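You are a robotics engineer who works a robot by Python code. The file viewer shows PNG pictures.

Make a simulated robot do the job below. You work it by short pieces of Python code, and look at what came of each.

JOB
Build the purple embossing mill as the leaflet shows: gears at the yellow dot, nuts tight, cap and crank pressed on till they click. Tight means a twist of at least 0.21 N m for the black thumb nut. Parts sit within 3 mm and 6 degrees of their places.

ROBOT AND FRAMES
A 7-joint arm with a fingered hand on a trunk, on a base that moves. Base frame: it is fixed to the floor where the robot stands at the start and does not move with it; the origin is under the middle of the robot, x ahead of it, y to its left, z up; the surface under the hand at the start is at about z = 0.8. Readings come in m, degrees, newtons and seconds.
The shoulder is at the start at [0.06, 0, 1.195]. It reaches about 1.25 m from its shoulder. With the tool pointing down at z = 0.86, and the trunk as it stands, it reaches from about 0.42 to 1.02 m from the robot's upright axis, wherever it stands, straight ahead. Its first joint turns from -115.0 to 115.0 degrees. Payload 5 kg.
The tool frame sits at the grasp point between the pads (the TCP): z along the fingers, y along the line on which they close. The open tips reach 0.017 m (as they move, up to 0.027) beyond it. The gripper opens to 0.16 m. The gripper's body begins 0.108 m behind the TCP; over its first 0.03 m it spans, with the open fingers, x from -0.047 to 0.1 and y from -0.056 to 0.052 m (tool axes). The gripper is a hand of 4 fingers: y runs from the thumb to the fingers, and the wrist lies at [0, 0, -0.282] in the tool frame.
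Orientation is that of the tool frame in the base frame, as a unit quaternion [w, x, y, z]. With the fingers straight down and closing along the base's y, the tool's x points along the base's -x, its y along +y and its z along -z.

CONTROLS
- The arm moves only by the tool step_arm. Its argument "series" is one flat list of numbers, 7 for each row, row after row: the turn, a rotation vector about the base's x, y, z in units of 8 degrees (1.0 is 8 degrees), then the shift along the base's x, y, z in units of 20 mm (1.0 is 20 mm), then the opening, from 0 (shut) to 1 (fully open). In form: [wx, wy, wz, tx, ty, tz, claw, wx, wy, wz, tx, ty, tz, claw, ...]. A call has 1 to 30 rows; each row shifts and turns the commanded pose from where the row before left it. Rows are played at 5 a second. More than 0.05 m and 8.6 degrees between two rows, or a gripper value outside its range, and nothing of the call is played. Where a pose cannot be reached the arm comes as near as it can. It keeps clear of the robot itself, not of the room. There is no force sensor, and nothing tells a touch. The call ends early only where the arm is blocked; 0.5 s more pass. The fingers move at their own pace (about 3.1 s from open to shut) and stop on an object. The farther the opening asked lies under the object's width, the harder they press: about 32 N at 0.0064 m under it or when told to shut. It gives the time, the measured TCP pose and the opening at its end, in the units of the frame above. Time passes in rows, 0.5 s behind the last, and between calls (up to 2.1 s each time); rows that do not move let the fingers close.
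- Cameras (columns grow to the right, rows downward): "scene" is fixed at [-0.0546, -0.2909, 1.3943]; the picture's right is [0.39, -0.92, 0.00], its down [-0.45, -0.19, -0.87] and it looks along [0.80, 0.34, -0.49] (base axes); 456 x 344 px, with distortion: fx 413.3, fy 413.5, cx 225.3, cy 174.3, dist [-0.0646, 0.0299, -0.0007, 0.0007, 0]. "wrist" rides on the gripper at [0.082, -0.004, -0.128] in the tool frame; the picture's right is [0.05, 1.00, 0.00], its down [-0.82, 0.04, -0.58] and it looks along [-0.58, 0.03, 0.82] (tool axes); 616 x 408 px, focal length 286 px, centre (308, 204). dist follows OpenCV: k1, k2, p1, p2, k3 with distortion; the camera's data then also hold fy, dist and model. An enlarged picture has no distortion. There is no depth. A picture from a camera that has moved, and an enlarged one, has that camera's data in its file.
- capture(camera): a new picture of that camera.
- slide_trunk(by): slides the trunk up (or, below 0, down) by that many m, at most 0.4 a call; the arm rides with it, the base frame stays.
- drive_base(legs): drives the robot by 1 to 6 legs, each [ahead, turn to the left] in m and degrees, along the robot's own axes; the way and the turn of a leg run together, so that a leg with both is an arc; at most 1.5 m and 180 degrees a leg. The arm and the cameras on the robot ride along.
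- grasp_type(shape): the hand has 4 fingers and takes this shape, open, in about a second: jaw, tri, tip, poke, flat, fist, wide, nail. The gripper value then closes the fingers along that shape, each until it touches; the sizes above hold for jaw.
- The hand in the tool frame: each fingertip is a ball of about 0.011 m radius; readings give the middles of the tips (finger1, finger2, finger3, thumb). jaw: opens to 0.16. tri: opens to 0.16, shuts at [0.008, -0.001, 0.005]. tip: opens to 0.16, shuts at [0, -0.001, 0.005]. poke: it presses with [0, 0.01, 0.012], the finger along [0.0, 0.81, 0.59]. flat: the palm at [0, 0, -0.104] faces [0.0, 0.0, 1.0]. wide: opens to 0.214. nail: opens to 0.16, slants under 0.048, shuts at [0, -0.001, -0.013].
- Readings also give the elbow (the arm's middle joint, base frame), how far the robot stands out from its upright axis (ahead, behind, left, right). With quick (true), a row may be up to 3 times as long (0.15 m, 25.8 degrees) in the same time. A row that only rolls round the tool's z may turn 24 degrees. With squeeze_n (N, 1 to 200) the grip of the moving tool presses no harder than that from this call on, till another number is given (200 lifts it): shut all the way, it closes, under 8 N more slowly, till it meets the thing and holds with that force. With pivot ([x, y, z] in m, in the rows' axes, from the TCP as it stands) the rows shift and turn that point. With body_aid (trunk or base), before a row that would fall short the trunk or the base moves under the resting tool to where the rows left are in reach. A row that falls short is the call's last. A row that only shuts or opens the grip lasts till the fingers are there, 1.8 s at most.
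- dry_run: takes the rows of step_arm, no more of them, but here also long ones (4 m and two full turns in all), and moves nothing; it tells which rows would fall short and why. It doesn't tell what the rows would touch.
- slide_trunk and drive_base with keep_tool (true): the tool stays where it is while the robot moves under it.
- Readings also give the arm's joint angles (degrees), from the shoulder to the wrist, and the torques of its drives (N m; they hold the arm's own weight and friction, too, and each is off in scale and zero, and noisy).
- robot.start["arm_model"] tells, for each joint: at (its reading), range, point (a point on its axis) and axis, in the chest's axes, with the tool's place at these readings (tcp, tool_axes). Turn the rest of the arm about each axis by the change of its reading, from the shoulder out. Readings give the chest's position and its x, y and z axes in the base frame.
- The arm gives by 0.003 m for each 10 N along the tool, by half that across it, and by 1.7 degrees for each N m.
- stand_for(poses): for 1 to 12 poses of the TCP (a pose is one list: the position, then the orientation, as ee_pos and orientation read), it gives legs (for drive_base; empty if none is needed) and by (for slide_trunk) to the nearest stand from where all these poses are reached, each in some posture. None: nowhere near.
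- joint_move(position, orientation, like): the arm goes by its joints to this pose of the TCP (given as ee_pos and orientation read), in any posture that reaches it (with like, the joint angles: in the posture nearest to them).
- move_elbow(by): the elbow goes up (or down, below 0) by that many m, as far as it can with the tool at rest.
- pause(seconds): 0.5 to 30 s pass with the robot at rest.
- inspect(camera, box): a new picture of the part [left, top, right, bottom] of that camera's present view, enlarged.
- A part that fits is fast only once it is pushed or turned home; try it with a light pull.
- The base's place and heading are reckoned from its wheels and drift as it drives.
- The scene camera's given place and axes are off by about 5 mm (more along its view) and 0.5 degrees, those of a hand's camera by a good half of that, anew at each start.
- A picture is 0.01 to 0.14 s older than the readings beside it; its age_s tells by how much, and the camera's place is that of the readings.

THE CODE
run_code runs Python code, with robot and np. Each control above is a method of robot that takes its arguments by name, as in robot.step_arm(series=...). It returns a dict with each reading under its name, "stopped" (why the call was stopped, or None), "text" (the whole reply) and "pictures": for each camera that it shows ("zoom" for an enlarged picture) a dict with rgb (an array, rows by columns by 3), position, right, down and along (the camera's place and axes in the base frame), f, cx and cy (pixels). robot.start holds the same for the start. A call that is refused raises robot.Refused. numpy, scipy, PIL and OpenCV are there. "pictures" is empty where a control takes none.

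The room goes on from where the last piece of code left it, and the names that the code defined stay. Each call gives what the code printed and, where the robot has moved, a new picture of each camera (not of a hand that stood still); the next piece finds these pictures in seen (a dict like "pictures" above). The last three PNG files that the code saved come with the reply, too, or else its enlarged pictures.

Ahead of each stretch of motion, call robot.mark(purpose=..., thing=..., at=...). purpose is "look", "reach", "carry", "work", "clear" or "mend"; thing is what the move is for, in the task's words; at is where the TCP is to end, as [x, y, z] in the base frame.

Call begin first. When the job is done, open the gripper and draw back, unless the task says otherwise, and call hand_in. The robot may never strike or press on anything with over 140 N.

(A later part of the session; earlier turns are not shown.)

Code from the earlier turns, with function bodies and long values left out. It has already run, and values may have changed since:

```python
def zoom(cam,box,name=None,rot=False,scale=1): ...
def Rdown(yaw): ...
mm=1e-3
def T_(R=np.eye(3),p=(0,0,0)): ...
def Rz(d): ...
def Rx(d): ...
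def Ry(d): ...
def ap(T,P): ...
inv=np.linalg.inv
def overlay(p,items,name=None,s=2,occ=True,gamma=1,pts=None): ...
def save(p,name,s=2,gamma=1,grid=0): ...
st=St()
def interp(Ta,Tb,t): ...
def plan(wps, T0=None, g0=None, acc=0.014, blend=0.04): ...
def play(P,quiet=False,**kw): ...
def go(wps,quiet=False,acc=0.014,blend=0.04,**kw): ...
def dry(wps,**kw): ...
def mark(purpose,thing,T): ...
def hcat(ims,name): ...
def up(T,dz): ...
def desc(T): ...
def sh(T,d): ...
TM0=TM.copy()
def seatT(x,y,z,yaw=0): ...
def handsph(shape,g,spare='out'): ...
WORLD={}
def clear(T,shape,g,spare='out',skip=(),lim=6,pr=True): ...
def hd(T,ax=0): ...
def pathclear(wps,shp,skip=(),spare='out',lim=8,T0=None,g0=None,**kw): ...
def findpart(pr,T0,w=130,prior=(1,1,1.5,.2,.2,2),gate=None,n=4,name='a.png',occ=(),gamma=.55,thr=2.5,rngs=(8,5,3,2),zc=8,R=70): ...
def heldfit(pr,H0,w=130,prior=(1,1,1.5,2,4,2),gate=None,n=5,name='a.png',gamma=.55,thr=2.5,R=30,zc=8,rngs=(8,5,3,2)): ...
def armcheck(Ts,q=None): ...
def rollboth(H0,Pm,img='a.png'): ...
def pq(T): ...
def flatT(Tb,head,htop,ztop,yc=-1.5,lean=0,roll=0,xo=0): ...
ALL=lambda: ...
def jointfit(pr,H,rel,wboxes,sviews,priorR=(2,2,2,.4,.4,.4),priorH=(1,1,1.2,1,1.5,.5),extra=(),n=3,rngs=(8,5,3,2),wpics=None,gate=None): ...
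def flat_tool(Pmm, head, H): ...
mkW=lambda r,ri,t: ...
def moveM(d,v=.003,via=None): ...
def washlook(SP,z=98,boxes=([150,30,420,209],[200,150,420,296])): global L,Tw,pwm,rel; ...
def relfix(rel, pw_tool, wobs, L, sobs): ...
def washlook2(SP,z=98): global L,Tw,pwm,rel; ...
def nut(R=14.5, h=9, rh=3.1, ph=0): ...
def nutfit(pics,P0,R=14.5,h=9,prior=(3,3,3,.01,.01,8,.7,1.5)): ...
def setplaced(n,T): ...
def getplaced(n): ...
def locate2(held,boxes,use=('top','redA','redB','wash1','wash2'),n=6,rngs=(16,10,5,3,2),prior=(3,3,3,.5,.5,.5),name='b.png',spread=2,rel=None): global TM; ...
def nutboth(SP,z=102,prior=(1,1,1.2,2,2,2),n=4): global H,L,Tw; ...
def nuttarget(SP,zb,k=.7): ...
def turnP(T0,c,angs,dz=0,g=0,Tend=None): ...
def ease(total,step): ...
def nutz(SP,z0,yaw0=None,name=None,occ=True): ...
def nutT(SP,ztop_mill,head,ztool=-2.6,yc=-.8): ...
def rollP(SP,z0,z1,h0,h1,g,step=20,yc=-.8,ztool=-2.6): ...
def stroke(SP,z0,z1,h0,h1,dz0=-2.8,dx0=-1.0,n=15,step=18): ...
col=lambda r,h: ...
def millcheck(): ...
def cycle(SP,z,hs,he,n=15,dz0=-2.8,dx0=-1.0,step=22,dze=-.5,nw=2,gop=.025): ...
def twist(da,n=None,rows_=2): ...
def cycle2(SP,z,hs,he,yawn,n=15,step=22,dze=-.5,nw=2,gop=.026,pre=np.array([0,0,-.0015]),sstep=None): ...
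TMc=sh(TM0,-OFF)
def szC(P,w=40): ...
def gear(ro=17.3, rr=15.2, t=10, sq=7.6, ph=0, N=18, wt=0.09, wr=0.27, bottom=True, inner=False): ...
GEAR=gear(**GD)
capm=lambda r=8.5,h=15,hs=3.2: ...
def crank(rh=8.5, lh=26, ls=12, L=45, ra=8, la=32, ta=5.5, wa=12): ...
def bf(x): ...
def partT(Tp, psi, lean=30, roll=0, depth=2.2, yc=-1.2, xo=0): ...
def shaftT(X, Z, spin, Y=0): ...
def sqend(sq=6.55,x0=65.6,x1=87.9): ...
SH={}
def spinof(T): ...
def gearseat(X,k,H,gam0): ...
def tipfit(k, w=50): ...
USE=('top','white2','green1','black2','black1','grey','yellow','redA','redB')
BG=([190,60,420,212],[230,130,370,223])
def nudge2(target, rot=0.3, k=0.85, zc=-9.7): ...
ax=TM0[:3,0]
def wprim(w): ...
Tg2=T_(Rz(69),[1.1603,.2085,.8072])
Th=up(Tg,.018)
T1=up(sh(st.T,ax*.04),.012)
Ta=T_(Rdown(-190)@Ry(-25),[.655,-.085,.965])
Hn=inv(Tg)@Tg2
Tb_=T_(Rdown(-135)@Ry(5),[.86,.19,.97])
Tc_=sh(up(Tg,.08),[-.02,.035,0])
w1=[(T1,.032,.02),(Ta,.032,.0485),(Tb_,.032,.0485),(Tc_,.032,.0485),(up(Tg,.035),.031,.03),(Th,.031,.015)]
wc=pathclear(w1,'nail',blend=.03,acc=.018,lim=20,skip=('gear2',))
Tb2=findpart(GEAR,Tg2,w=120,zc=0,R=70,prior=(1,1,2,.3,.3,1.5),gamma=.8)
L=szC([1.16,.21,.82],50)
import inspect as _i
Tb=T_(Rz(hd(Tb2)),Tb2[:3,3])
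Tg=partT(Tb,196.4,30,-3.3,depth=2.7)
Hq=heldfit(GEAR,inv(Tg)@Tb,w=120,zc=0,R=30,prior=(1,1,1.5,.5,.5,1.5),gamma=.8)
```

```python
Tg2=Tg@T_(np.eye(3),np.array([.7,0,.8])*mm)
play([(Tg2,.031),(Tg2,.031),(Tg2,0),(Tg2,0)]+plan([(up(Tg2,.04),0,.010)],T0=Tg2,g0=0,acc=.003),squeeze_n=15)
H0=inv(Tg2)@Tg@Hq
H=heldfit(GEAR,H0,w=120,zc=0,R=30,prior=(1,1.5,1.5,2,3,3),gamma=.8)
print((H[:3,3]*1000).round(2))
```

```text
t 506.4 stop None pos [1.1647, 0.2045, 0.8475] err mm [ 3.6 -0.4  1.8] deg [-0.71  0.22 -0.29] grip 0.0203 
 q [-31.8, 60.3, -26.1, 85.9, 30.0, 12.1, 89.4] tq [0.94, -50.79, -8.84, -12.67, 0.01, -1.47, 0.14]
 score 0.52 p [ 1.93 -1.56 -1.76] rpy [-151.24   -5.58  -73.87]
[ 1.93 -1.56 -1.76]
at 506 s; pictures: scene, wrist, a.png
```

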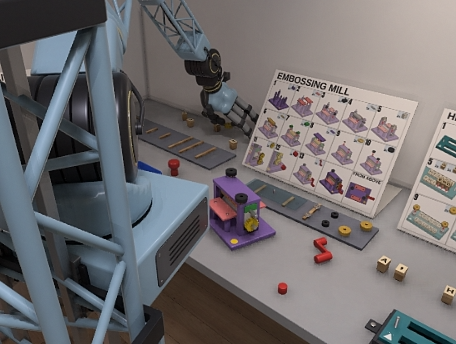

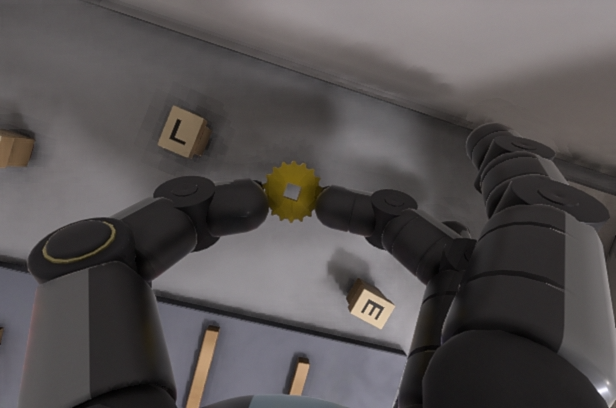

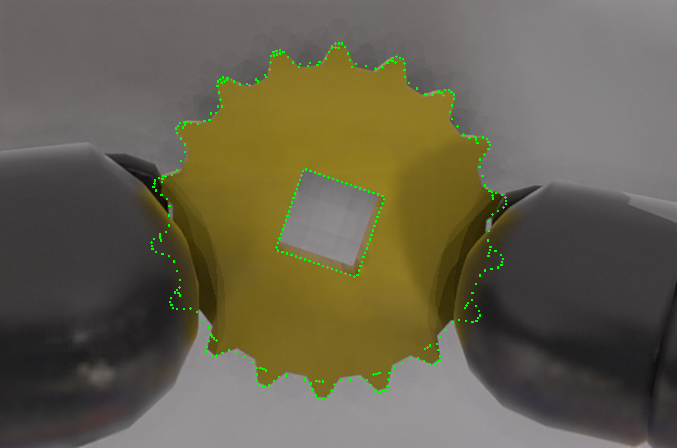

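```python
WORLD.pop('gear2',None)
print(list(WORLD.keys()))
TM=TMc.copy()
print('spin hi',spinof(SH['hi']), 'lo',spinof(SH['lo']))
SEAT=gearseat(75.6,'hi',H,20)
Tt=SEAT@inv(H)
print(desc(TM@Tt))
# gamma
def gam(Tt):
    y=Tt[:3,1];return np.degrees(np.arctan2(y[2],y[1]))
print('tool y in mill',Tt[:3,1].round(3),gam(Tt))
for d in (0,-2,-3,-4,-5,-6,2,4):
    S=shaftT(75.6,63,0,.3);S[:3,:3]=Rx(d)@SEAT[:3,:3]
    T=TM@S@inv(H);print(d,(S@inv(H))[:3,1].round(3),'spare low z',[ (ap(T,np.array(p)*mm)[2]*1000-11-797.5).round(1) for p in ((30,95,5),(-30,95,5),(30,123,-13),(-30,123,-13))])
print(st.r['text'])
```

```text
['table', 'mat', 'mat2', 'glass', 'tray0', 'tray1', 'tray2', 'tray3', 'stE1', 'stF', 'stL', 'stE2', 'stN', 'stampR', 'stampR0', 'stickA', 'stick1', 'stick2', 'stickW', 'stickB', 'leaflet', 'mailer', 'leafbase', 'wall', 'wallL', 'printer', 'chest', 'base', 'col11', 'post11', 'col1-1', 'post1-1', 'sill1', 'stud1', 'red1', 'col-11', 'post-11', 'col-1-1', 'post-1-1', 'sill-1', 'stud-1', 'red-1', 'greyin', 'greyinshaft', 'yelin', 'yelinshaft', 'topin', 'washn', 'nutF', 'nutN', 'cap', 'crk1', 'crk2', 'crk3', 'gearL']
spin hi 7.699999999999999 lo -24.805714956037296
p [654.24 -57.71 872.93] rpy [-138.11   51.68  -89.16]
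tool y in mill [ 0.052 -0.909 -0.414] -155.50770207526423
0 [ 0.052 -0.909 -0.414] spare low z [np.float64(-0.7), np.float64(46.3), np.float64(-4.0), np.float64(43.0)]
-2 [ 0.052 -0.923 -0.382] spare low z [np.float64(1.9), np.float64(49.8), np.float64(-0.3), np.float64(47.5)]
-3 [ 0.052 -0.929 -0.366] spare low z [np.float64(3.3), np.float64(51.5), np.float64(1.5), np.float64(49.7)]
-4 [ 0.052 -0.935 -0.35 ] spare low z [np.float64(4.7), np.float64(53.3), np.float64(3.4), np.float64(52.0)]
-5 [ 0.052 -0.941 -0.333] spare low z [np.float64(6.1), np.float64(55.0), np.float64(5.3), np.float64(54.2)]
-6 [ 0.052 -0.947 -0.317] spare low z [np.float64(7.5), np.float64(56.8), np.float64(7.2), np.float64(56.5)]
2 [ 0.052 -0.894 -0.445] spare low z [np.float64(-3.3), np.float64(42.9), np.float64(-7.6), np.float64(38.6)]
4 [ 0.052 -0.878 -0.476] spare low z [np.float64(-5.9), np.float64(39.5), np.float64(-11.1), np.float64(34.2)]
t: 506.4
ee_pos: [1.1647, 0.2045, 0.8475]
orientation: [0.043, 0.965, -0.04, 0.256]
grip_width: 0.0203
shape: nail
fingertips: [[0.0297, 0.0945, 0.0039], [0.0002, 0.02, -0.0123], [-0.0307, 0.0943, 0.0042], [-0.0004, -0.025, -0.0144]]
joint angles: [-31.8, 60.3, -26.1, 85.9, 30.0, 12.1, 89.4]
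joint torques: [0.94, -50.79, -8.84, -12.67, 0.01, -1.47, 0.14]
elbow: [0.6928, 0.2656, 1.4057]
joints allow a turn about the tool's z of: [110.0, -340.0]
trunk travel left (down, up): [-0.55, 0.44]
robot x, y, heading: [0.2357, 0.0505, -0.6]
stands out: [0.964, 0.31, 0.35, 0.35]
chest position: [0.2354, 0.049, 1.1955]
chest axes: [[0.9999, -0.0104, -0.0001], [0.0104, 0.9999, -0.0001], [0.0001, 0.0001, 1.0]]
at 506 s; pictures: none, as the robot has not moved
```

```python
SEAT0=SEAT.copy()
SEAT=SEAT0.copy();SEAT[:3,:3]=Rx(-2.5)@SEAT0[:3,:3]
PRE=sh(SEAT,(.030,0,0))
Tpre=TM@PRE@inv(H)
print(desc(Tc_),desc(Tb_),desc(Ta),desc(Tpre),desc(st.T),sep='\n')
Tc2=T_(st.T[:3,:3],Tc_[:3,3])
Tm=sh(Tpre,TM0[:3,0]*.025+np.array([0,0,.02]))
wps=[(Tc2,0,.03),(Tb_,0,.04),(Ta,0,.035),(Tm,0,.02),(Tpre,0,.008)]
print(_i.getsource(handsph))
pathclear(wps,'nail',spare='in',lim=15)
dry(wps)
clear(TM@SEAT@inv(H),'nail',20,'in',lim=10)
```

```text
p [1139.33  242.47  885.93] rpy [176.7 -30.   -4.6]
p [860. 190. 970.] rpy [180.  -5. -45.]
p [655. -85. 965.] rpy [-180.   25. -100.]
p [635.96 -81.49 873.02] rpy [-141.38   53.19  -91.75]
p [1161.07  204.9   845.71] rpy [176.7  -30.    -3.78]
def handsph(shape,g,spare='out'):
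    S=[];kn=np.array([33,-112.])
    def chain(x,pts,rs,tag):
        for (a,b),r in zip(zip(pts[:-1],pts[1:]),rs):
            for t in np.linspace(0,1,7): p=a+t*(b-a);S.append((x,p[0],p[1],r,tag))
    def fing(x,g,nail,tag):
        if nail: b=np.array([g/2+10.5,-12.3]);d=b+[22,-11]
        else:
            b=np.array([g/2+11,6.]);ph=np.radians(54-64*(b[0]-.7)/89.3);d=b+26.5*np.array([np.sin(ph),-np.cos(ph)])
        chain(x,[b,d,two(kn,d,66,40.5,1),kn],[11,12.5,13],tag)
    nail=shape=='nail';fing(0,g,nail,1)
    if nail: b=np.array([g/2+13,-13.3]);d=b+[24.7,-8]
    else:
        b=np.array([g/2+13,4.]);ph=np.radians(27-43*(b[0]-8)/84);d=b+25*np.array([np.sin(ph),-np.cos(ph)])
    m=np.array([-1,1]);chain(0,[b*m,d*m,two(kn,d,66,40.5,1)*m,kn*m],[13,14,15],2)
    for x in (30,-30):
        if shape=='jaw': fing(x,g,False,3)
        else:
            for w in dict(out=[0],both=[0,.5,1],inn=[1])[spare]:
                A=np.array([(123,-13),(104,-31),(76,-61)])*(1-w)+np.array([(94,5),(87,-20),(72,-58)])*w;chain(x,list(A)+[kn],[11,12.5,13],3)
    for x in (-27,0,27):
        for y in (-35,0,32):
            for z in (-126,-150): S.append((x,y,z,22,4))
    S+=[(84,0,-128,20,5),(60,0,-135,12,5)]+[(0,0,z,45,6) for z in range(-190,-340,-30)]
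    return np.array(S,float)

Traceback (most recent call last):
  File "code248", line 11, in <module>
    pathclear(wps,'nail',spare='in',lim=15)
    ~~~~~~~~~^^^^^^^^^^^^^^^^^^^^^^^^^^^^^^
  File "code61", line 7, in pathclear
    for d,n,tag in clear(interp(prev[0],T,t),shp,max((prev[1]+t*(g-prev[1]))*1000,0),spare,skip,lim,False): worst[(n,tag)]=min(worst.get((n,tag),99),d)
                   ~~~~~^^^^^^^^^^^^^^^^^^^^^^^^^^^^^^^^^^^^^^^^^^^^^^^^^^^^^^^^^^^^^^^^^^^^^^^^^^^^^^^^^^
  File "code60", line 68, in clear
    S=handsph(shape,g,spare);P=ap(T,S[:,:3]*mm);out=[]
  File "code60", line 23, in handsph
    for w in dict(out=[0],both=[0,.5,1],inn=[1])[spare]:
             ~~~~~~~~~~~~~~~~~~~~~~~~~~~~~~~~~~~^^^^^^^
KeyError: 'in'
at 506 s; pictures: none, as the robot has not moved
```

```python
pathclear(wps,'nail',spare='inn',lim=15)
dry(wps)
clear(TM@SEAT@inv(H),'nail',20,'inn',lim=10)
```

```text
path clearance [(3.5, ('table', 'spare'))]
36 rows: every row is in reach
fingertips at the last pose, as now bent (base frame): [[0.569, -0.047, 0.812], [0.616, -0.077, 0.871], [0.569, -0.011, 0.86], [0.649, -0.101, 0.889]]
   [(3.5, 'table', 'spare'), (3.7, 'yelinshaft', 'thumb'), (9.0, 'topin', 'thumb'), (9.3, 'base', 'spare'), (9.8, 'col11', 'thumb')]
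at 506 s; pictures: scene, wrist
```

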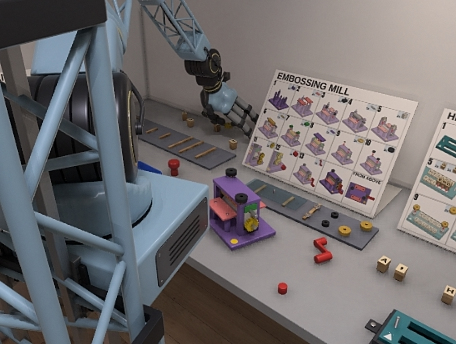

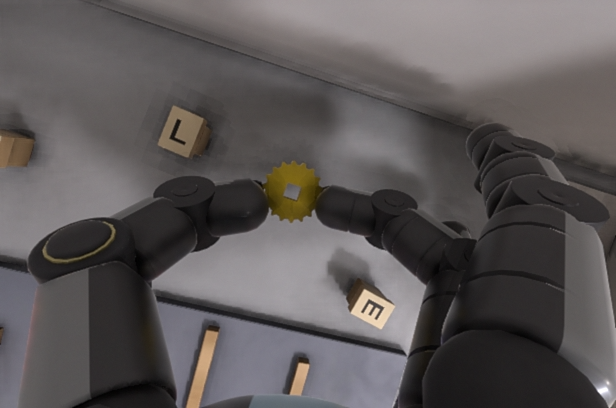

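```python
mark('carry','yellow gear',TM@SEAT@inv(H))
wps[-1]=(up(Tpre,.001),0,.008)
go(wps)
H=heldfit(GEAR,H,w=120,zc=0,R=22,prior=(1,1.5,1.5,2,3,3),gamma=.6)
locate2((GEAR,H),BG,use=USE,n=2,rngs=(10,5,3,2),spread=1)
print(desc(inv(SEAT)@st.rel@H),(st.rel@H)[:3,3]*1000)
```

```text
t 514.4 stop None pos [0.6401, -0.0795, 0.8747] err mm [4.1 2.  0.7] deg [-0.01  0.12  0.6 ] grip 0.0187 
 q [33.8, 58.1, -25.8, 142.5, 89.6, 83.3, 46.1] tq [1.78, -36.48, -4.24, 2.02, -0.31, 1.28, 0.24]
 score 0.42 p [ 2.15 -2.22 -1.18] rpy [-152.39   -7.73  -72.06]
 locate2 0.32 dev [-0.18 -0.55 -0.76] [-1.26  0.6  -0.78] sd [0.1  0.07 0.21]
p [ 1.29  1.45 30.06] rpy [-2.03  2.23 -2.54] [105.6627   1.452   64.5569]
at 514 s; pictures: scene, wrist, a.png, b.png
```

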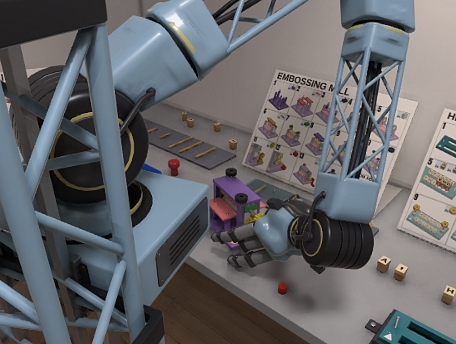

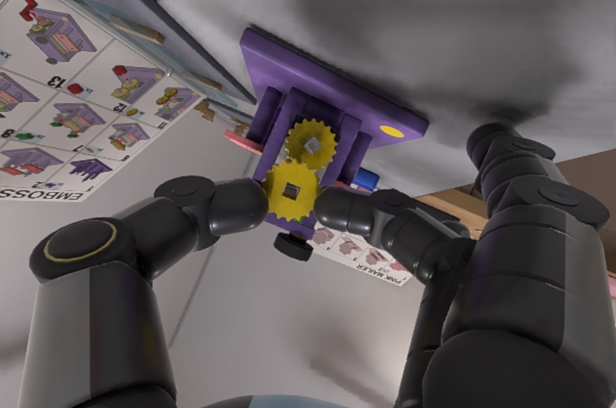

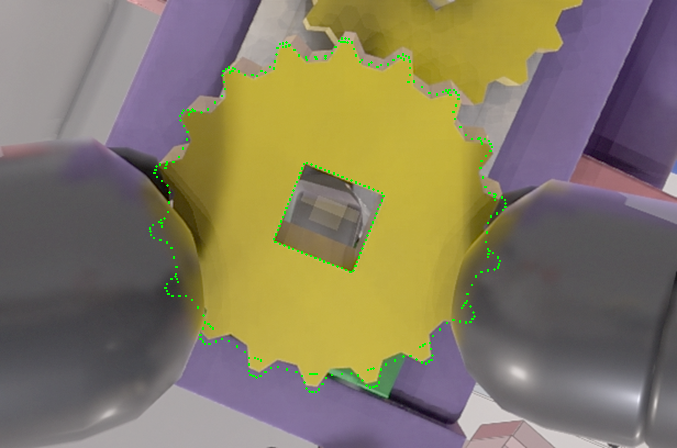

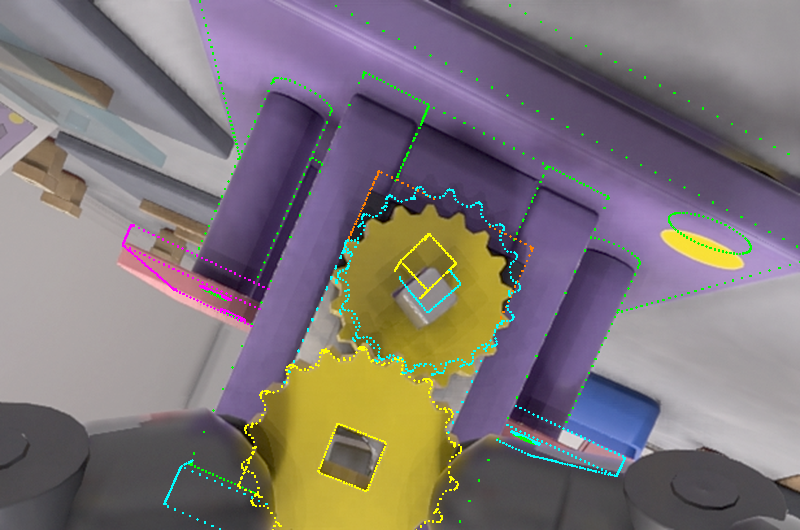

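```python
print(BG,USE)
TM=TMc.copy()
r0=inv(TM)@st.T
best=None
for dz in (-3,-5):
    TM=TMc.copy()
    locate2((GEAR,H),BG,use=USE,n=3,rngs=(16,10,5,3,2),spread=1.5,rel=sh(r0,(0,0,dz*mm)),prior=(4,4,4,1,1,1))
    print(desc(inv(r0)@st.rel),(st.rel[:3,3]-r0[:3,3])*1000)
    print(desc(inv(SEAT)@st.rel@H),(st.rel@H)[:3,3]*1000)
```

```text
([190, 60, 420, 212], [230, 130, 370, 223]) ('top', 'white2', 'green1', 'black2', 'black1', 'grey', 'yellow', 'redA', 'redB')
 locate2 0.56 dev [ 2.53  0.4  -0.36] [-0.55 -1.76  0.09] sd [0.08 0.07 0.14]
p [4.93 1.53 1.04] rpy [-0.55 -1.76  0.1 ] [ 1.5673  0.4623 -5.0084]
p [ 0.88 -4.37 31.07] rpy [ 0.52  2.03 -3.01] [106.6707   1.568   58.7291]
 locate2 0.55 dev [ 0.92 -0.03 -1.17] [-0.25 -1.71  0.2 ] sd [0.08 0.07 0.15]
p [4.92 1.84 1.17] rpy [-0.25 -1.71  0.21] [ 1.4707  0.1855 -5.1774]
p [ 0.57 -4.51 30.99] rpy [ 0.58  1.71 -2.96] [106.5883   1.2811  58.5598]
at 514 s; pictures: b.png
```

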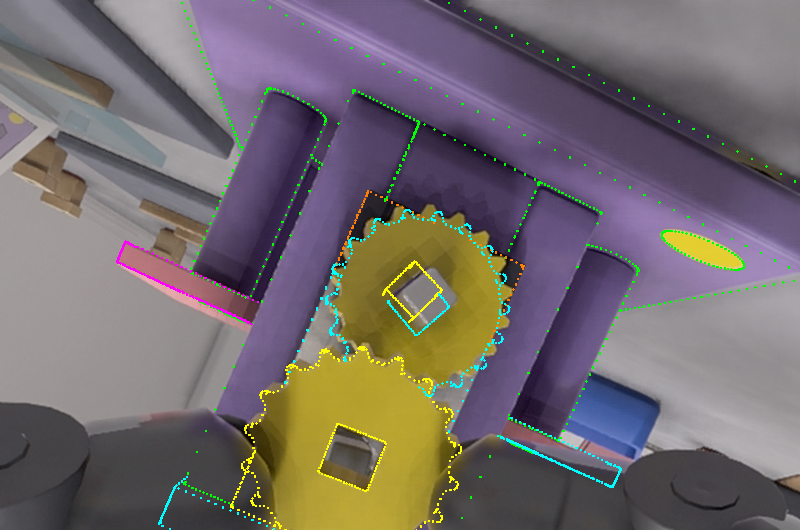

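```python
tipfit('hi')
save(zoom('wrist',[230,100,370,240]),'b.png') if False else None
```

```text
at 514 s; pictures: a.png
```

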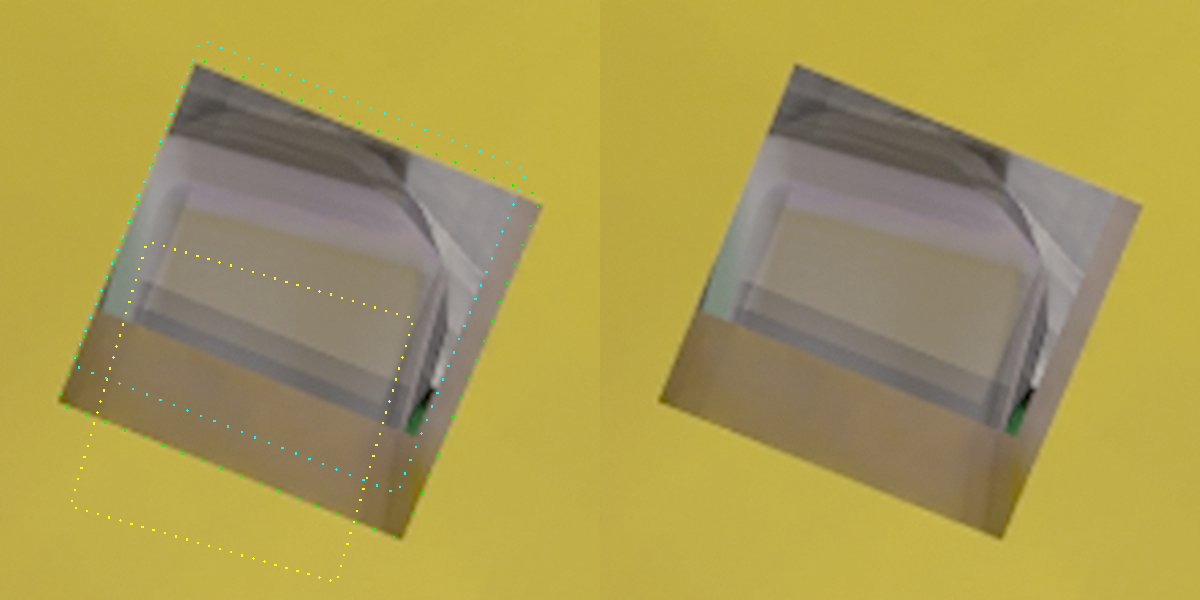

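```python
Hold=H.copy()
for a in (6,9):
    Hi=T_(Ry(a)@Hold[:3,:3],Hold[:3,3])
    for sgn in (1,):
        print(a,Hi[:3,2].round(3))
        Hn=heldfit(GEAR,Hi,w=110,zc=0,R=0,prior=(1,1.5,1.5,4,4,3),gamma=.6,rngs=(5,3,2),name=None)
        print(Hn[:3,2].round(3))
for a in (-6,-9):
    Hi=T_(Ry(a)@Hold[:3,:3],Hold[:3,3])
    print(a,Hi[:3,2].round(3))
    Hn=heldfit(GEAR,Hi,w=110,zc=0,R=0,prior=(1,1.5,1.5,4,4,3),gamma=.6,rngs=(5,3,2))
    print(Hn[:3,2].round(3))
print(Hold[:3,2].round(3))
```

```text
6 [ 0.383  0.029 -0.923]
 score 0.60 p [ 1.88 -2.25 -0.9 ] rpy [-159.73   -7.1   -71.12]
[ 0.365  0.002 -0.931]
9 [ 0.334  0.029 -0.942]
 score 0.62 p [ 1.9  -2.25 -0.93] rpy [-159.66   -7.12  -71.12]
[ 0.366  0.003 -0.93 ]
-6 [ 0.567  0.029 -0.823]
 score 0.49 p [ 1.69 -2.27 -0.63] rpy [-146.81  -10.8   -73.05]
[ 0.569  0.01  -0.822]
-9 [ 0.609  0.029 -0.793]
 score 0.47 p [ 2.17 -2.22 -1.24] rpy [-142.46  -11.35  -73.59]
[ 0.629  0.023 -0.777]
[ 0.478  0.029 -0.878]
at 514 s; pictures: a.png
```

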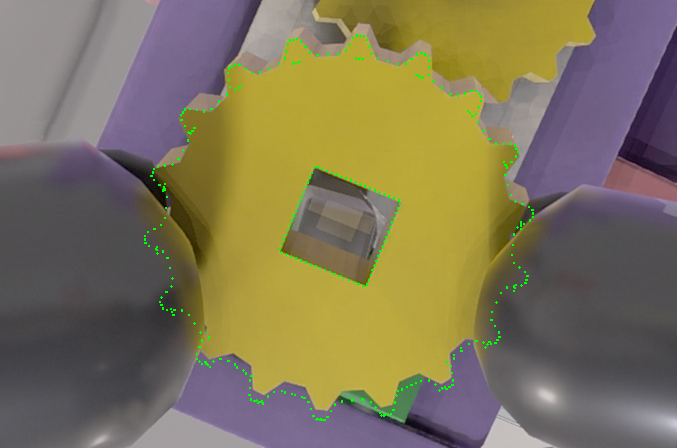

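```python
H=heldfit(GEAR,T_(Ry(8)@Hold[:3,:3],Hold[:3,3]),w=110,zc=0,R=0,prior=(1,1.5,1.5,4,4,3),gamma=.6,rngs=(5,3,2))
cur=st.rel@H
print('cur',cur[:3,3]*1000,cur[:3,2].round(3),'mouth',ap(cur,[0,0,-9.7*mm])*1000)
print(st.r['fingertips'])
print('spare now Z (mill)',ap(st.rel,np.array(st.r['fingertips'][0]))*1000)
SEAT0=gearseat(75.6,'hi',H,20)
print(desc(inv(SEAT0)@cur))
for d in (0,-2,-3,-4,-5,-6):
    S=SEAT0.copy();S[:3,:3]=Rx(d)@SEAT0[:3,:3];S[2,3]=.062
    T=S@inv(H);print(d,T[:3,1].round(3),'spare clear',[(ap(T,np.array(p))[2]*1000-11+12.5).round(1) for p in (st.r['fingertips'][0],)])
```

```text
score 0.62 p [ 1.91 -2.24 -0.94] rpy [-159.67   -7.12  -71.12]
cur [106.2607   1.2457  58.6555] [0.993 0.009 0.115] mouth [96.6256  1.1536 57.5394]
[[0.0297, 0.0945, 0.0039], [0.0004, 0.0193, -0.012], [-0.0307, 0.0943, 0.0042], [0.0, -0.0251, -0.0135]]
spare now Z (mill) [119.9822 -78.1423  -1.8812]
p [ 0.36 -4.43 30.66] rpy [-6.59  0.74 -6.02]
0 [ 0.002 -0.884 -0.467] spare clear [np.float64(-6.1)]
-2 [ 0.002 -0.9   -0.436] spare clear [np.float64(-3.5)]
-3 [ 0.002 -0.908 -0.42 ] spare clear [np.float64(-2.2)]
-4 [ 0.002 -0.915 -0.404] spare clear [np.float64(-0.9)]
-5 [ 0.002 -0.922 -0.388] spare clear [np.float64(0.5)]
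-6 [ 0.002 -0.928 -0.372] spare clear [np.float64(1.9)]
at 514 s; pictures: a.png
```

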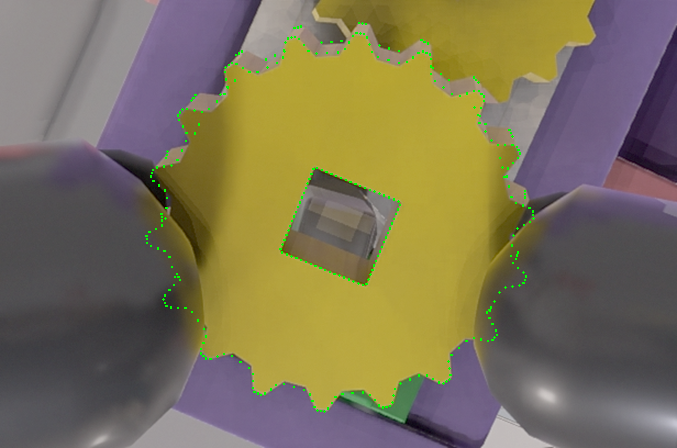

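```python
for T,r in st.log[-14:]:
    print(r['t'],desc(T),np.round((np.array(r['ee_pos'])-T[:3,3])*1000,1),r['joint angles'] if 'joint angles' in r else [k for k in r][:0], r.get('joint_angles'))
print(list(st.r.keys()))
z=zoom('scene',[200,190,320,280]);save(z,'a.png',s=2,gamma=.8)
```

```text
480.8 p [ 563.6  -278.43  805.37] rpy [ 176.7   -30.   -116.51] [3.1 1.1 0.2] [-18.7, 67.5, -52.2, 136.8, 87.5, 19.1, 104.1] None
483.9 p [ 563.6  -278.43  845.37] rpy [ 176.7   -30.   -116.51] [2.6 1.3 1. ] [-21.7, 64.4, -57.8, 138.8, 80.0, 21.5, 108.4] None
488.0 p [636.55 -82.93 842.6 ] rpy [ 146.74   59.36 -154.29] [4.6 1.3 0.2] [27.4, 64.8, -29.3, 129.7, 76.6, 88.1, 90.5] None
488.9 p [638.29 -77.93 846.57] rpy [ 147.49   59.56 -153.91] [3.7 1.8 1.5] [26.8, 63.9, -29.3, 130.9, 77.0, 87.6, 90.1] None
489.7 p [640.36 -76.37 845.88] rpy [ 147.36   59.6  -154.61] [ 3.5  1.4 -0.6] [27.1, 64.0, -28.8, 131.1, 77.8, 87.6, 89.8] None
492.6 p [644.74 -70.91 846.18] rpy [ 142.34   58.1  -158.93] [2.5 0.9 0.6] [26.4, 64.1, -28.5, 130.5, 77.2, 87.8, 93.5] None
494.1 p [654.75 -56.26 846.41] rpy [ 142.34   58.1  -158.93] [2.5 1.4 1.3] [25.3, 63.6, -27.3, 131.2, 78.8, 87.0, 93.9] None
494.9 p [657.01 -54.47 846.41] rpy [ 142.34   58.1  -158.93] [ 0.7 -0.   1.1] [24.8, 64.0, -27.6, 131.1, 79.2, 87.4, 93.7] None
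496.5 p [655.79 -56.06 846.41] rpy [ 142.34   58.1  -158.93] [ 2.   1.3 -0.2] [24.8, 64.0, -27.5, 131.1, 79.3, 87.3, 93.8] None
502.1 p [1159.33  207.47  823.93] rpy [176.7 -30.   -4.6] [ 3.8  1.1 -0.7] [-32.1, 62.4, -26.1, 85.1, 30.4, 11.2, 90.7] None
503.2 p [1160.07  205.01  806.05] rpy [176.7  -30.    -3.78] [3.9 0.2 0. ] [-30.8, 63.4, -24.5, 84.8, 30.3, 9.7, 89.5] None
506.4 p [1161.07  204.9   845.71] rpy [176.7  -30.    -3.78] [ 3.6 -0.4  1.8] [-31.8, 60.3, -26.1, 85.9, 30.0, 12.1, 89.4] None
510.5 p [708.54 -13.18 966.31] rpy [-177.03   17.37  -84.88] [ 4.4  4.  -1. ] [-19.9, 28.0, -43.9, 136.4, 56.1, 45.0, 104.5] None
514.4 p [635.96 -81.49 874.02] rpy [-141.38   53.19  -91.75] [4.1 2.  0.7] [33.8, 58.1, -25.8, 142.5, 89.6, 83.3, 46.1] None
['stopped', 'text', 't', 'ee_pos', 'orientation', 'grip_width', 'shape', 'fingertips', 'joint angles', 'joint torques', 'elbow', "joints allow a turn about the tool's z of", 'trunk travel left (down, up)', 'robot x, y, heading', 'stands out', 'chest position', 'chest axes', 'pictures']
at 514 s; pictures: a.png
```

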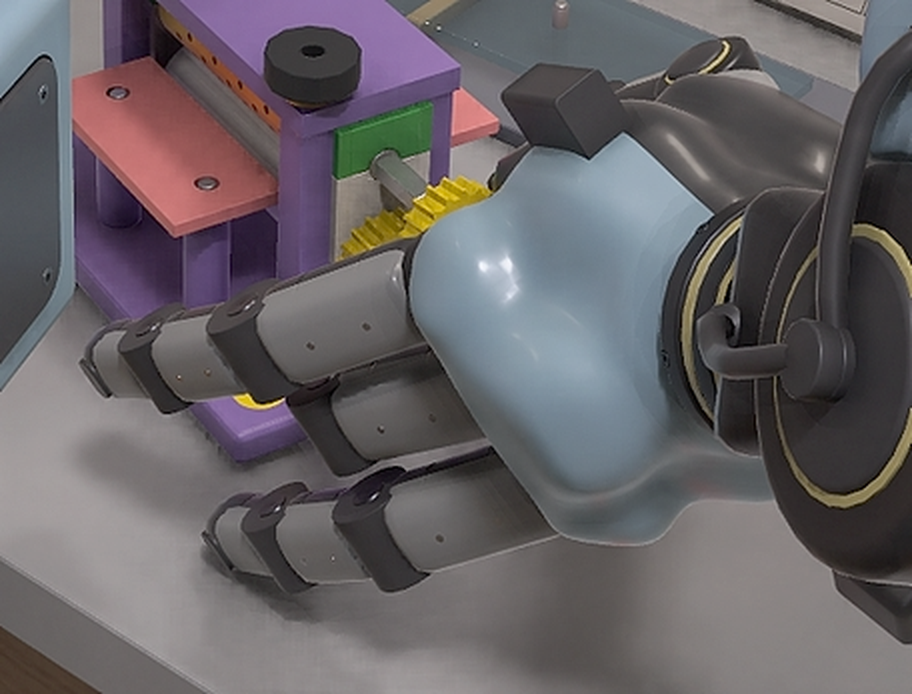

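```python
SEAT=SEAT0.copy();SEAT[:3,:3]=Rx(-4.5)@SEAT0[:3,:3];SEAT[1:3,3]=[0.0,.0618]
Tn=nudge2(sh(SEAT,(.0255,0,0)),rot=.85,k=1.0)
print(desc(st.T),desc(Tn))
go([(Tn,0,.004)])
H=heldfit(GEAR,H,w=110,zc=0,R=0,prior=(1,1.5,1.5,4,4,3),gamma=.6,rngs=(5,3,2),name=None)
locate2((GEAR,H),BG,use=USE,n=3,rngs=(12,8,5,3,2),spread=1)
cur=st.rel@H;print(desc(inv(SEAT0)@cur),'mouth',ap(cur,[0,0,-9.7*mm])*1000)
tipfit('hi')
```

```text
mouth error [-5.23 -1.15  4.26]
p [635.96 -81.49 874.02] rpy [-141.38   53.19  -91.75] p [638.22 -76.61 877.28] rpy [-133.44   56.72  -85.57]
t 516.6 stop None pos [0.6403, -0.0752, 0.8783] err mm [2.1 1.4 1. ] deg [ 0.14 -0.07  0.51] grip 0.0185 
 q [37.0, 60.9, -23.3, 141.3, 88.2, 87.4, 43.6] tq [0.97, -36.98, -4.77, 2.13, -0.6, 1.51, 0.19]
 score 0.62 p [ 1.31 -2.34 -0.03] rpy [-160.11   -7.92  -71.61]
 locate2 0.59 dev [-1.3  -0.93 -0.12] [-0.36  1.1  -0.33] sd [0.06 0.06 0.12]
p [ 0.17  0.7  24.04] rpy [-2.67  1.1  -4.4 ] mouth [89.9528  0.2169 63.2562]
at 517 s; pictures: scene, wrist, b.png, a.png
```

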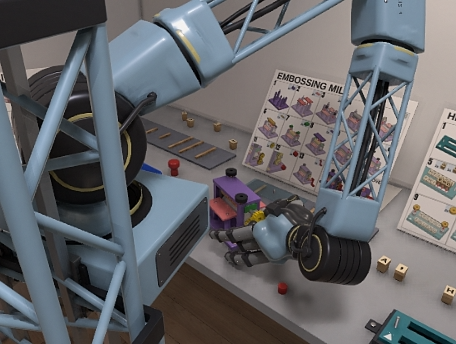

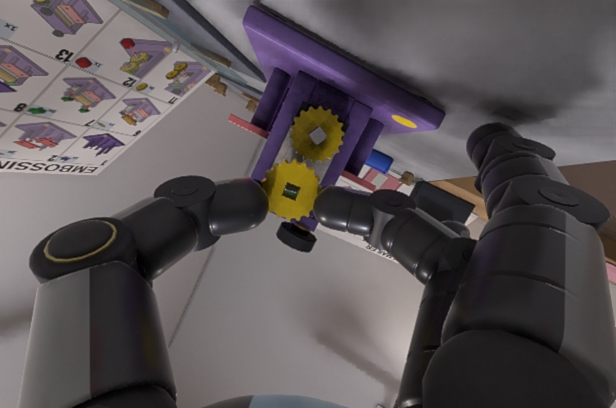

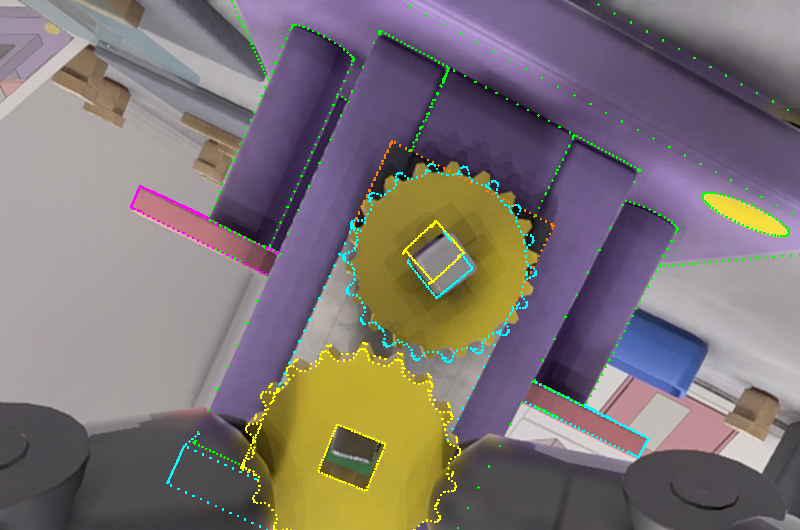

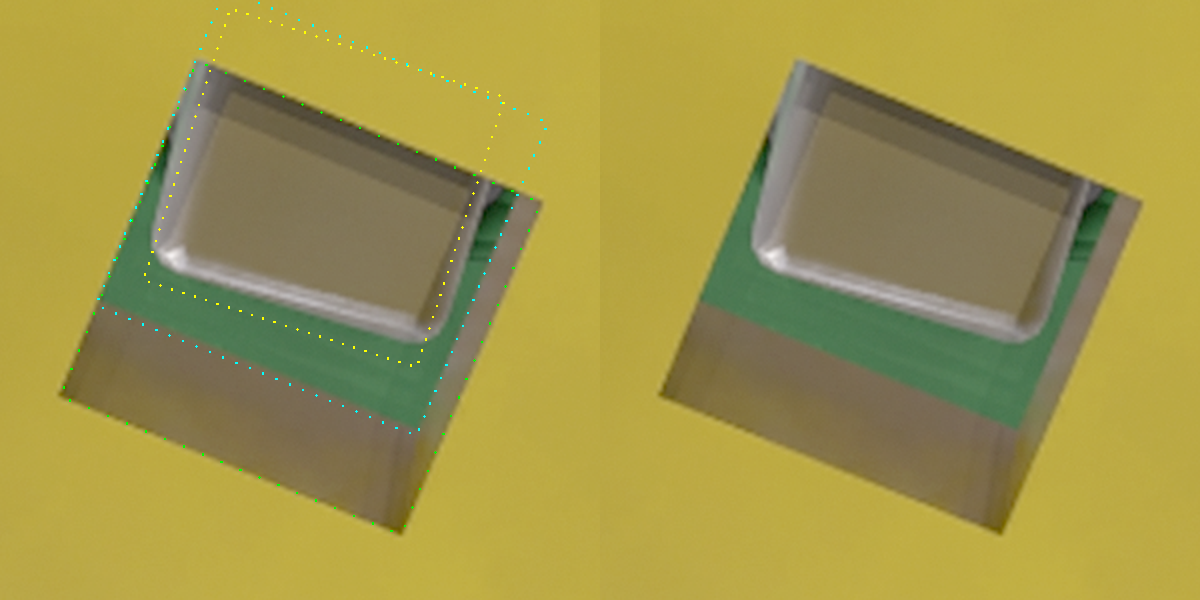

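```python
print(st.r['fingertips'])
print('spare now (mill)',ap(st.rel,np.array(st.r['fingertips'][0]))*1000)
z=zoom('scene',[210,245,270,285]);z2=zoom('wrist',[440,80,590,180])
hcat([save(z,'t.png',s=1.4,gamma=.7),save(z2,'t2.png',s=1,gamma=.6)],'a.png')
import os;os.remove('t.png');os.remove('t2.png')
```

```text
[[0.0297, 0.0945, 0.0039], [0.0004, 0.0193, -0.012], [-0.0307, 0.0943, 0.0042], [0.0002, -0.0252, -0.012]]
spare now (mill) [109.1188 -77.5239   0.15  ]
at 517 s; pictures: a.png
```

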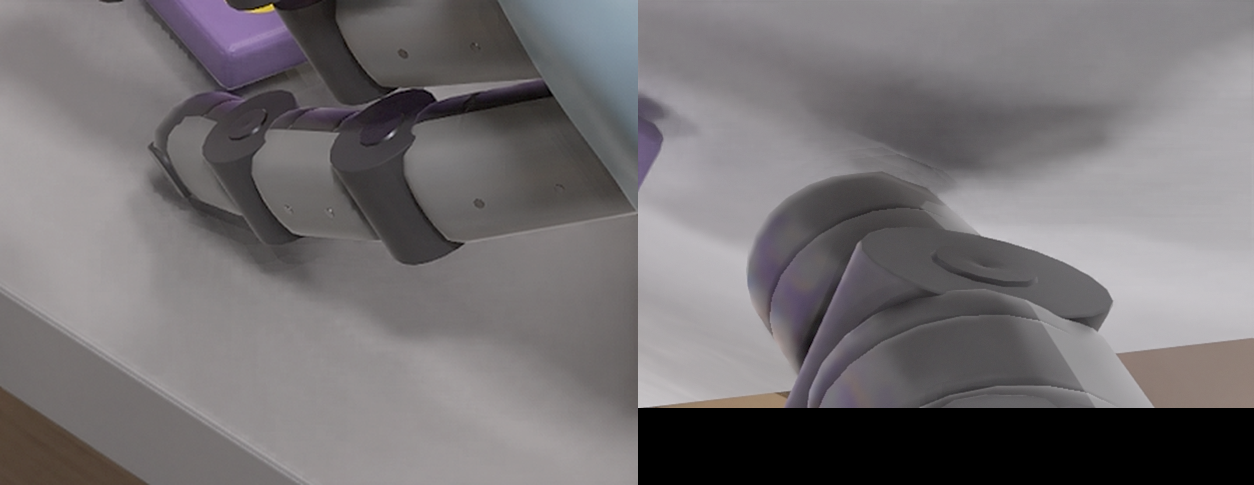

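```python
cur=st.rel@H
tg=cur.copy();tg[:3,:3]=Rx(0.9)@cur[:3,:3]
tg=interp(tg,T_(Rx(-3.5)@SEAT0[:3,:3],tg[:3,3]),.4)
m0=ap(cur,[0,0,-9.7*mm]);m1=m0+np.array([-1.0,0.2,-0.8])*mm
tg[:3,3]+=m1-ap(tg,[0,0,-9.7*mm])
T1=TM@tg@inv(H);ax=TM0[:3,0]
T2=sh(T1,-ax*.005)
mark('work','yellow gear',TM@SEAT@inv(H))
go([(T1,0,.001),(T2,0,.0012)],blend=0.0003)
H=heldfit(GEAR,H,w=110,zc=0,R=0,prior=(1,1.5,1.5,4,4,3),gamma=.6,rngs=(5,3,2),name=None)
locate2((GEAR,H),BG,use=USE,n=3,rngs=(12,8,5,3,2),spread=1)
cur=st.rel@H;print(desc(inv(SEAT0)@cur),'mouth',ap(cur,[0,0,-9.7*mm])*1000,st.r['fingertips'])
tipfit('hi')
```

```text
t 519.6 stop None pos [0.6446, -0.0707, 0.8777] err mm [2.6 1.2 1.4] deg [0.08 0.03 0.58] grip 0.0185 
 q [37.4, 61.5, -22.1, 141.5, 89.1, 88.0, 42.1] tq [0.01, -37.78, -3.76, 1.8, -0.48, 1.32, 0.12]
 score 0.65 p [ 1.4  -2.17 -0.18] rpy [-160.94   -7.24  -71.43]
 locate2 0.55 dev [-0.88 -0.31  0.34] [-0.11  0.27 -0.1 ] sd [0.07 0.06 0.13]
p [ 0.06  0.42 17.57] rpy [-2.71  0.01 -3.35] mouth [83.4773  0.3357 62.9663] [[0.0297, 0.0945, 0.0039], [0.0006, 0.0205, -0.012], [-0.0307, 0.0943, 0.0042], [0.0001, -0.0253, -0.0128]]
at 520 s; pictures: scene, wrist, b.png, a.png
```

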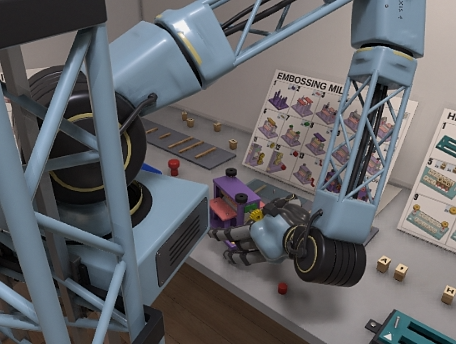

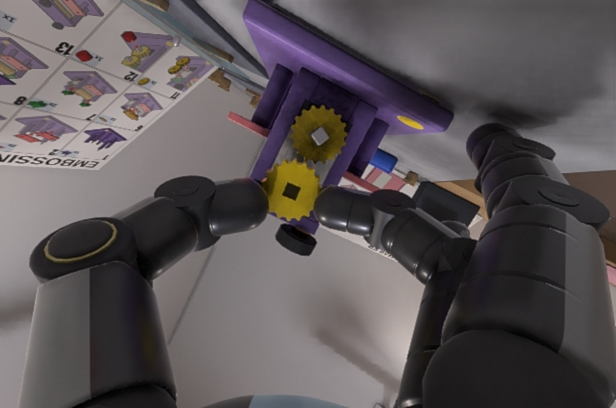

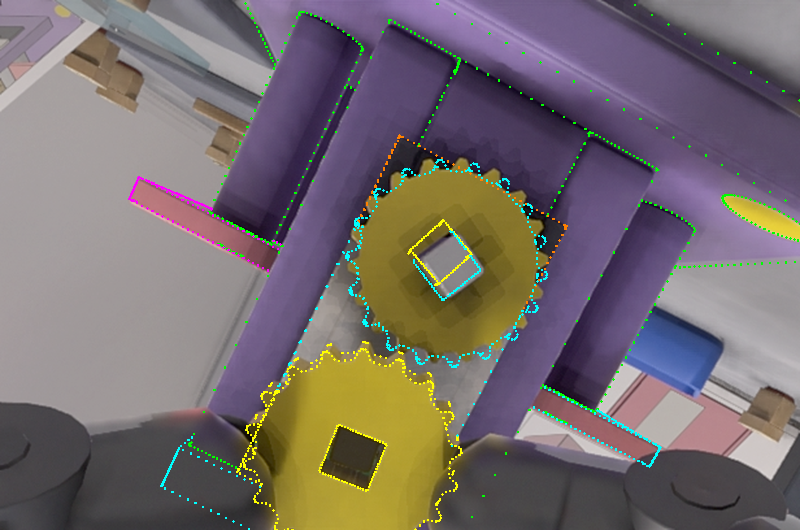

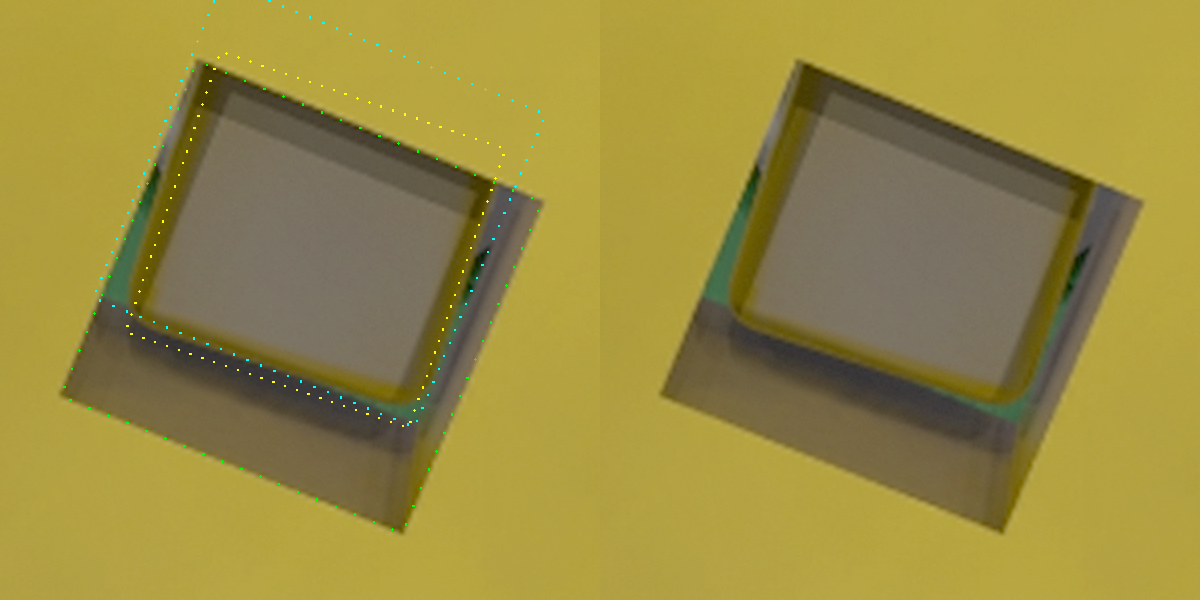

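```python
cur=st.rel@H
def about(T,deg,Z=62.6,Y=.2):
    # turn tool pose about the shaft's axis
    A=TM@seatT(0,Y,Z);return A@T_(Rx(deg),np.zeros(3))@inv(A)@T
T3=about(sh(st.T,-ax*.0168),-1.5)
go([(T3,0,.003)])
H=heldfit(GEAR,H,w=110,zc=0,R=0,prior=(1,1.5,1.5,4,4,3),gamma=.6,rngs=(5,3,2),name='a.png')
locate2((GEAR,H),BG,use=USE,n=3,rngs=(12,8,5,3,2),spread=1)
cur=st.rel@H;print(desc(inv(SEAT0)@cur),'origin',cur[:3,3]*1000,st.r['fingertips'])
```

```text
t 521.0 stop None pos [0.6556, -0.0573, 0.8773] err mm [3.3 1.3 1. ] deg [-0.01 -0.13  0.59] grip 0.0185 
 q [36.1, 61.1, -20.8, 142.0, 90.9, 87.2, 43.6] tq [-0.04, -37.36, -4.65, 2.12, -0.49, 1.25, 0.27]
 score 0.49 p [ 1.62 -2.08 -0.43] rpy [-159.59   -7.23  -71.38]
 locate2 0.52 dev [ 0.57 -0.07 -0.16] [-0.09 -0.04 -0.21] sd [0.05 0.02 0.1 ]
p [ 0.   -0.09  1.44] rpy [-1.37  0.15 -4.73] origin [77.0436  0.3124 62.9081] [[0.0297, 0.0945, 0.0039], [0.0006, 0.0205, -0.012], [-0.0307, 0.0943, 0.0042], [0.0001, -0.0253, -0.0128]]
at 521 s; pictures: scene, wrist, a.png, b.png
```

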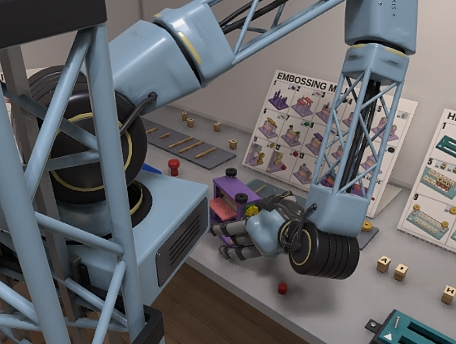

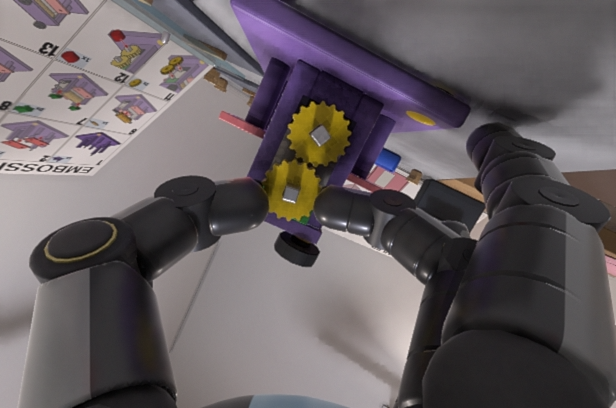

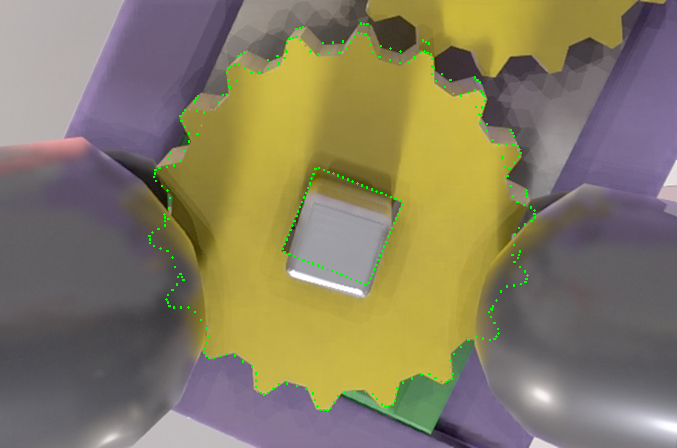

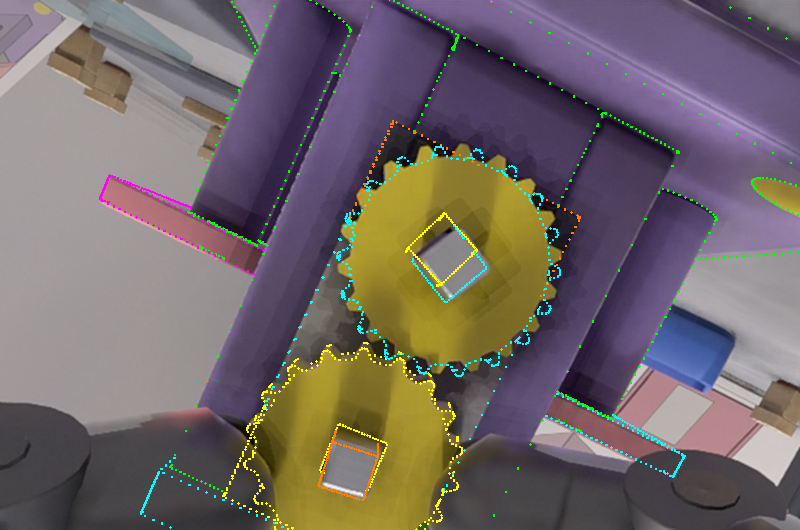

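```python
T4=about(sh(st.T,-ax*.0032),-10)
go([(T4,0,.012)])
H=heldfit(GEAR,H,w=110,zc=0,R=0,prior=(1,1.5,1.5,4,4,3),gamma=.6,rngs=(5,3,2),name='a.png')
locate2((GEAR,H),BG,use=USE,n=3,rngs=(12,8,5,3,2),spread=1)
cur=st.rel@H;print(desc(inv(SEAT0)@cur),'origin',cur[:3,3]*1000,st.r['fingertips'])
```

```text
t 522.5 stop None pos [0.6573, -0.0563, 0.8777] err mm [ 3.  -0.1  1. ] deg [-0.19  0.08  0.44] grip 0.0186 
 q [33.8, 59.9, -22.0, 140.7, 88.6, 85.8, 56.3] tq [-0.34, -37.0, -3.36, 2.45, -1.08, 1.91, 0.19]
 score 0.47 p [ 1.66 -1.9  -0.48] rpy [-157.66   -7.24  -71.04]
 locate2 0.54 dev [ 0.33 -0.32 -0.79] [0.09 0.08 0.07] sd [0.05 0.02 0.09]
p [ 0.14 -0.1  -0.83] rpy [  0.57  -0.09 -15.08] origin [74.7674  0.4535 62.9176] [[0.0297, 0.0945, 0.0039], [-0.0001, 0.0197, -0.0106], [-0.0307, 0.0943, 0.0042], [0.0001, -0.0253, -0.0128]]
at 522 s; pictures: scene, wrist, a.png, b.png
```

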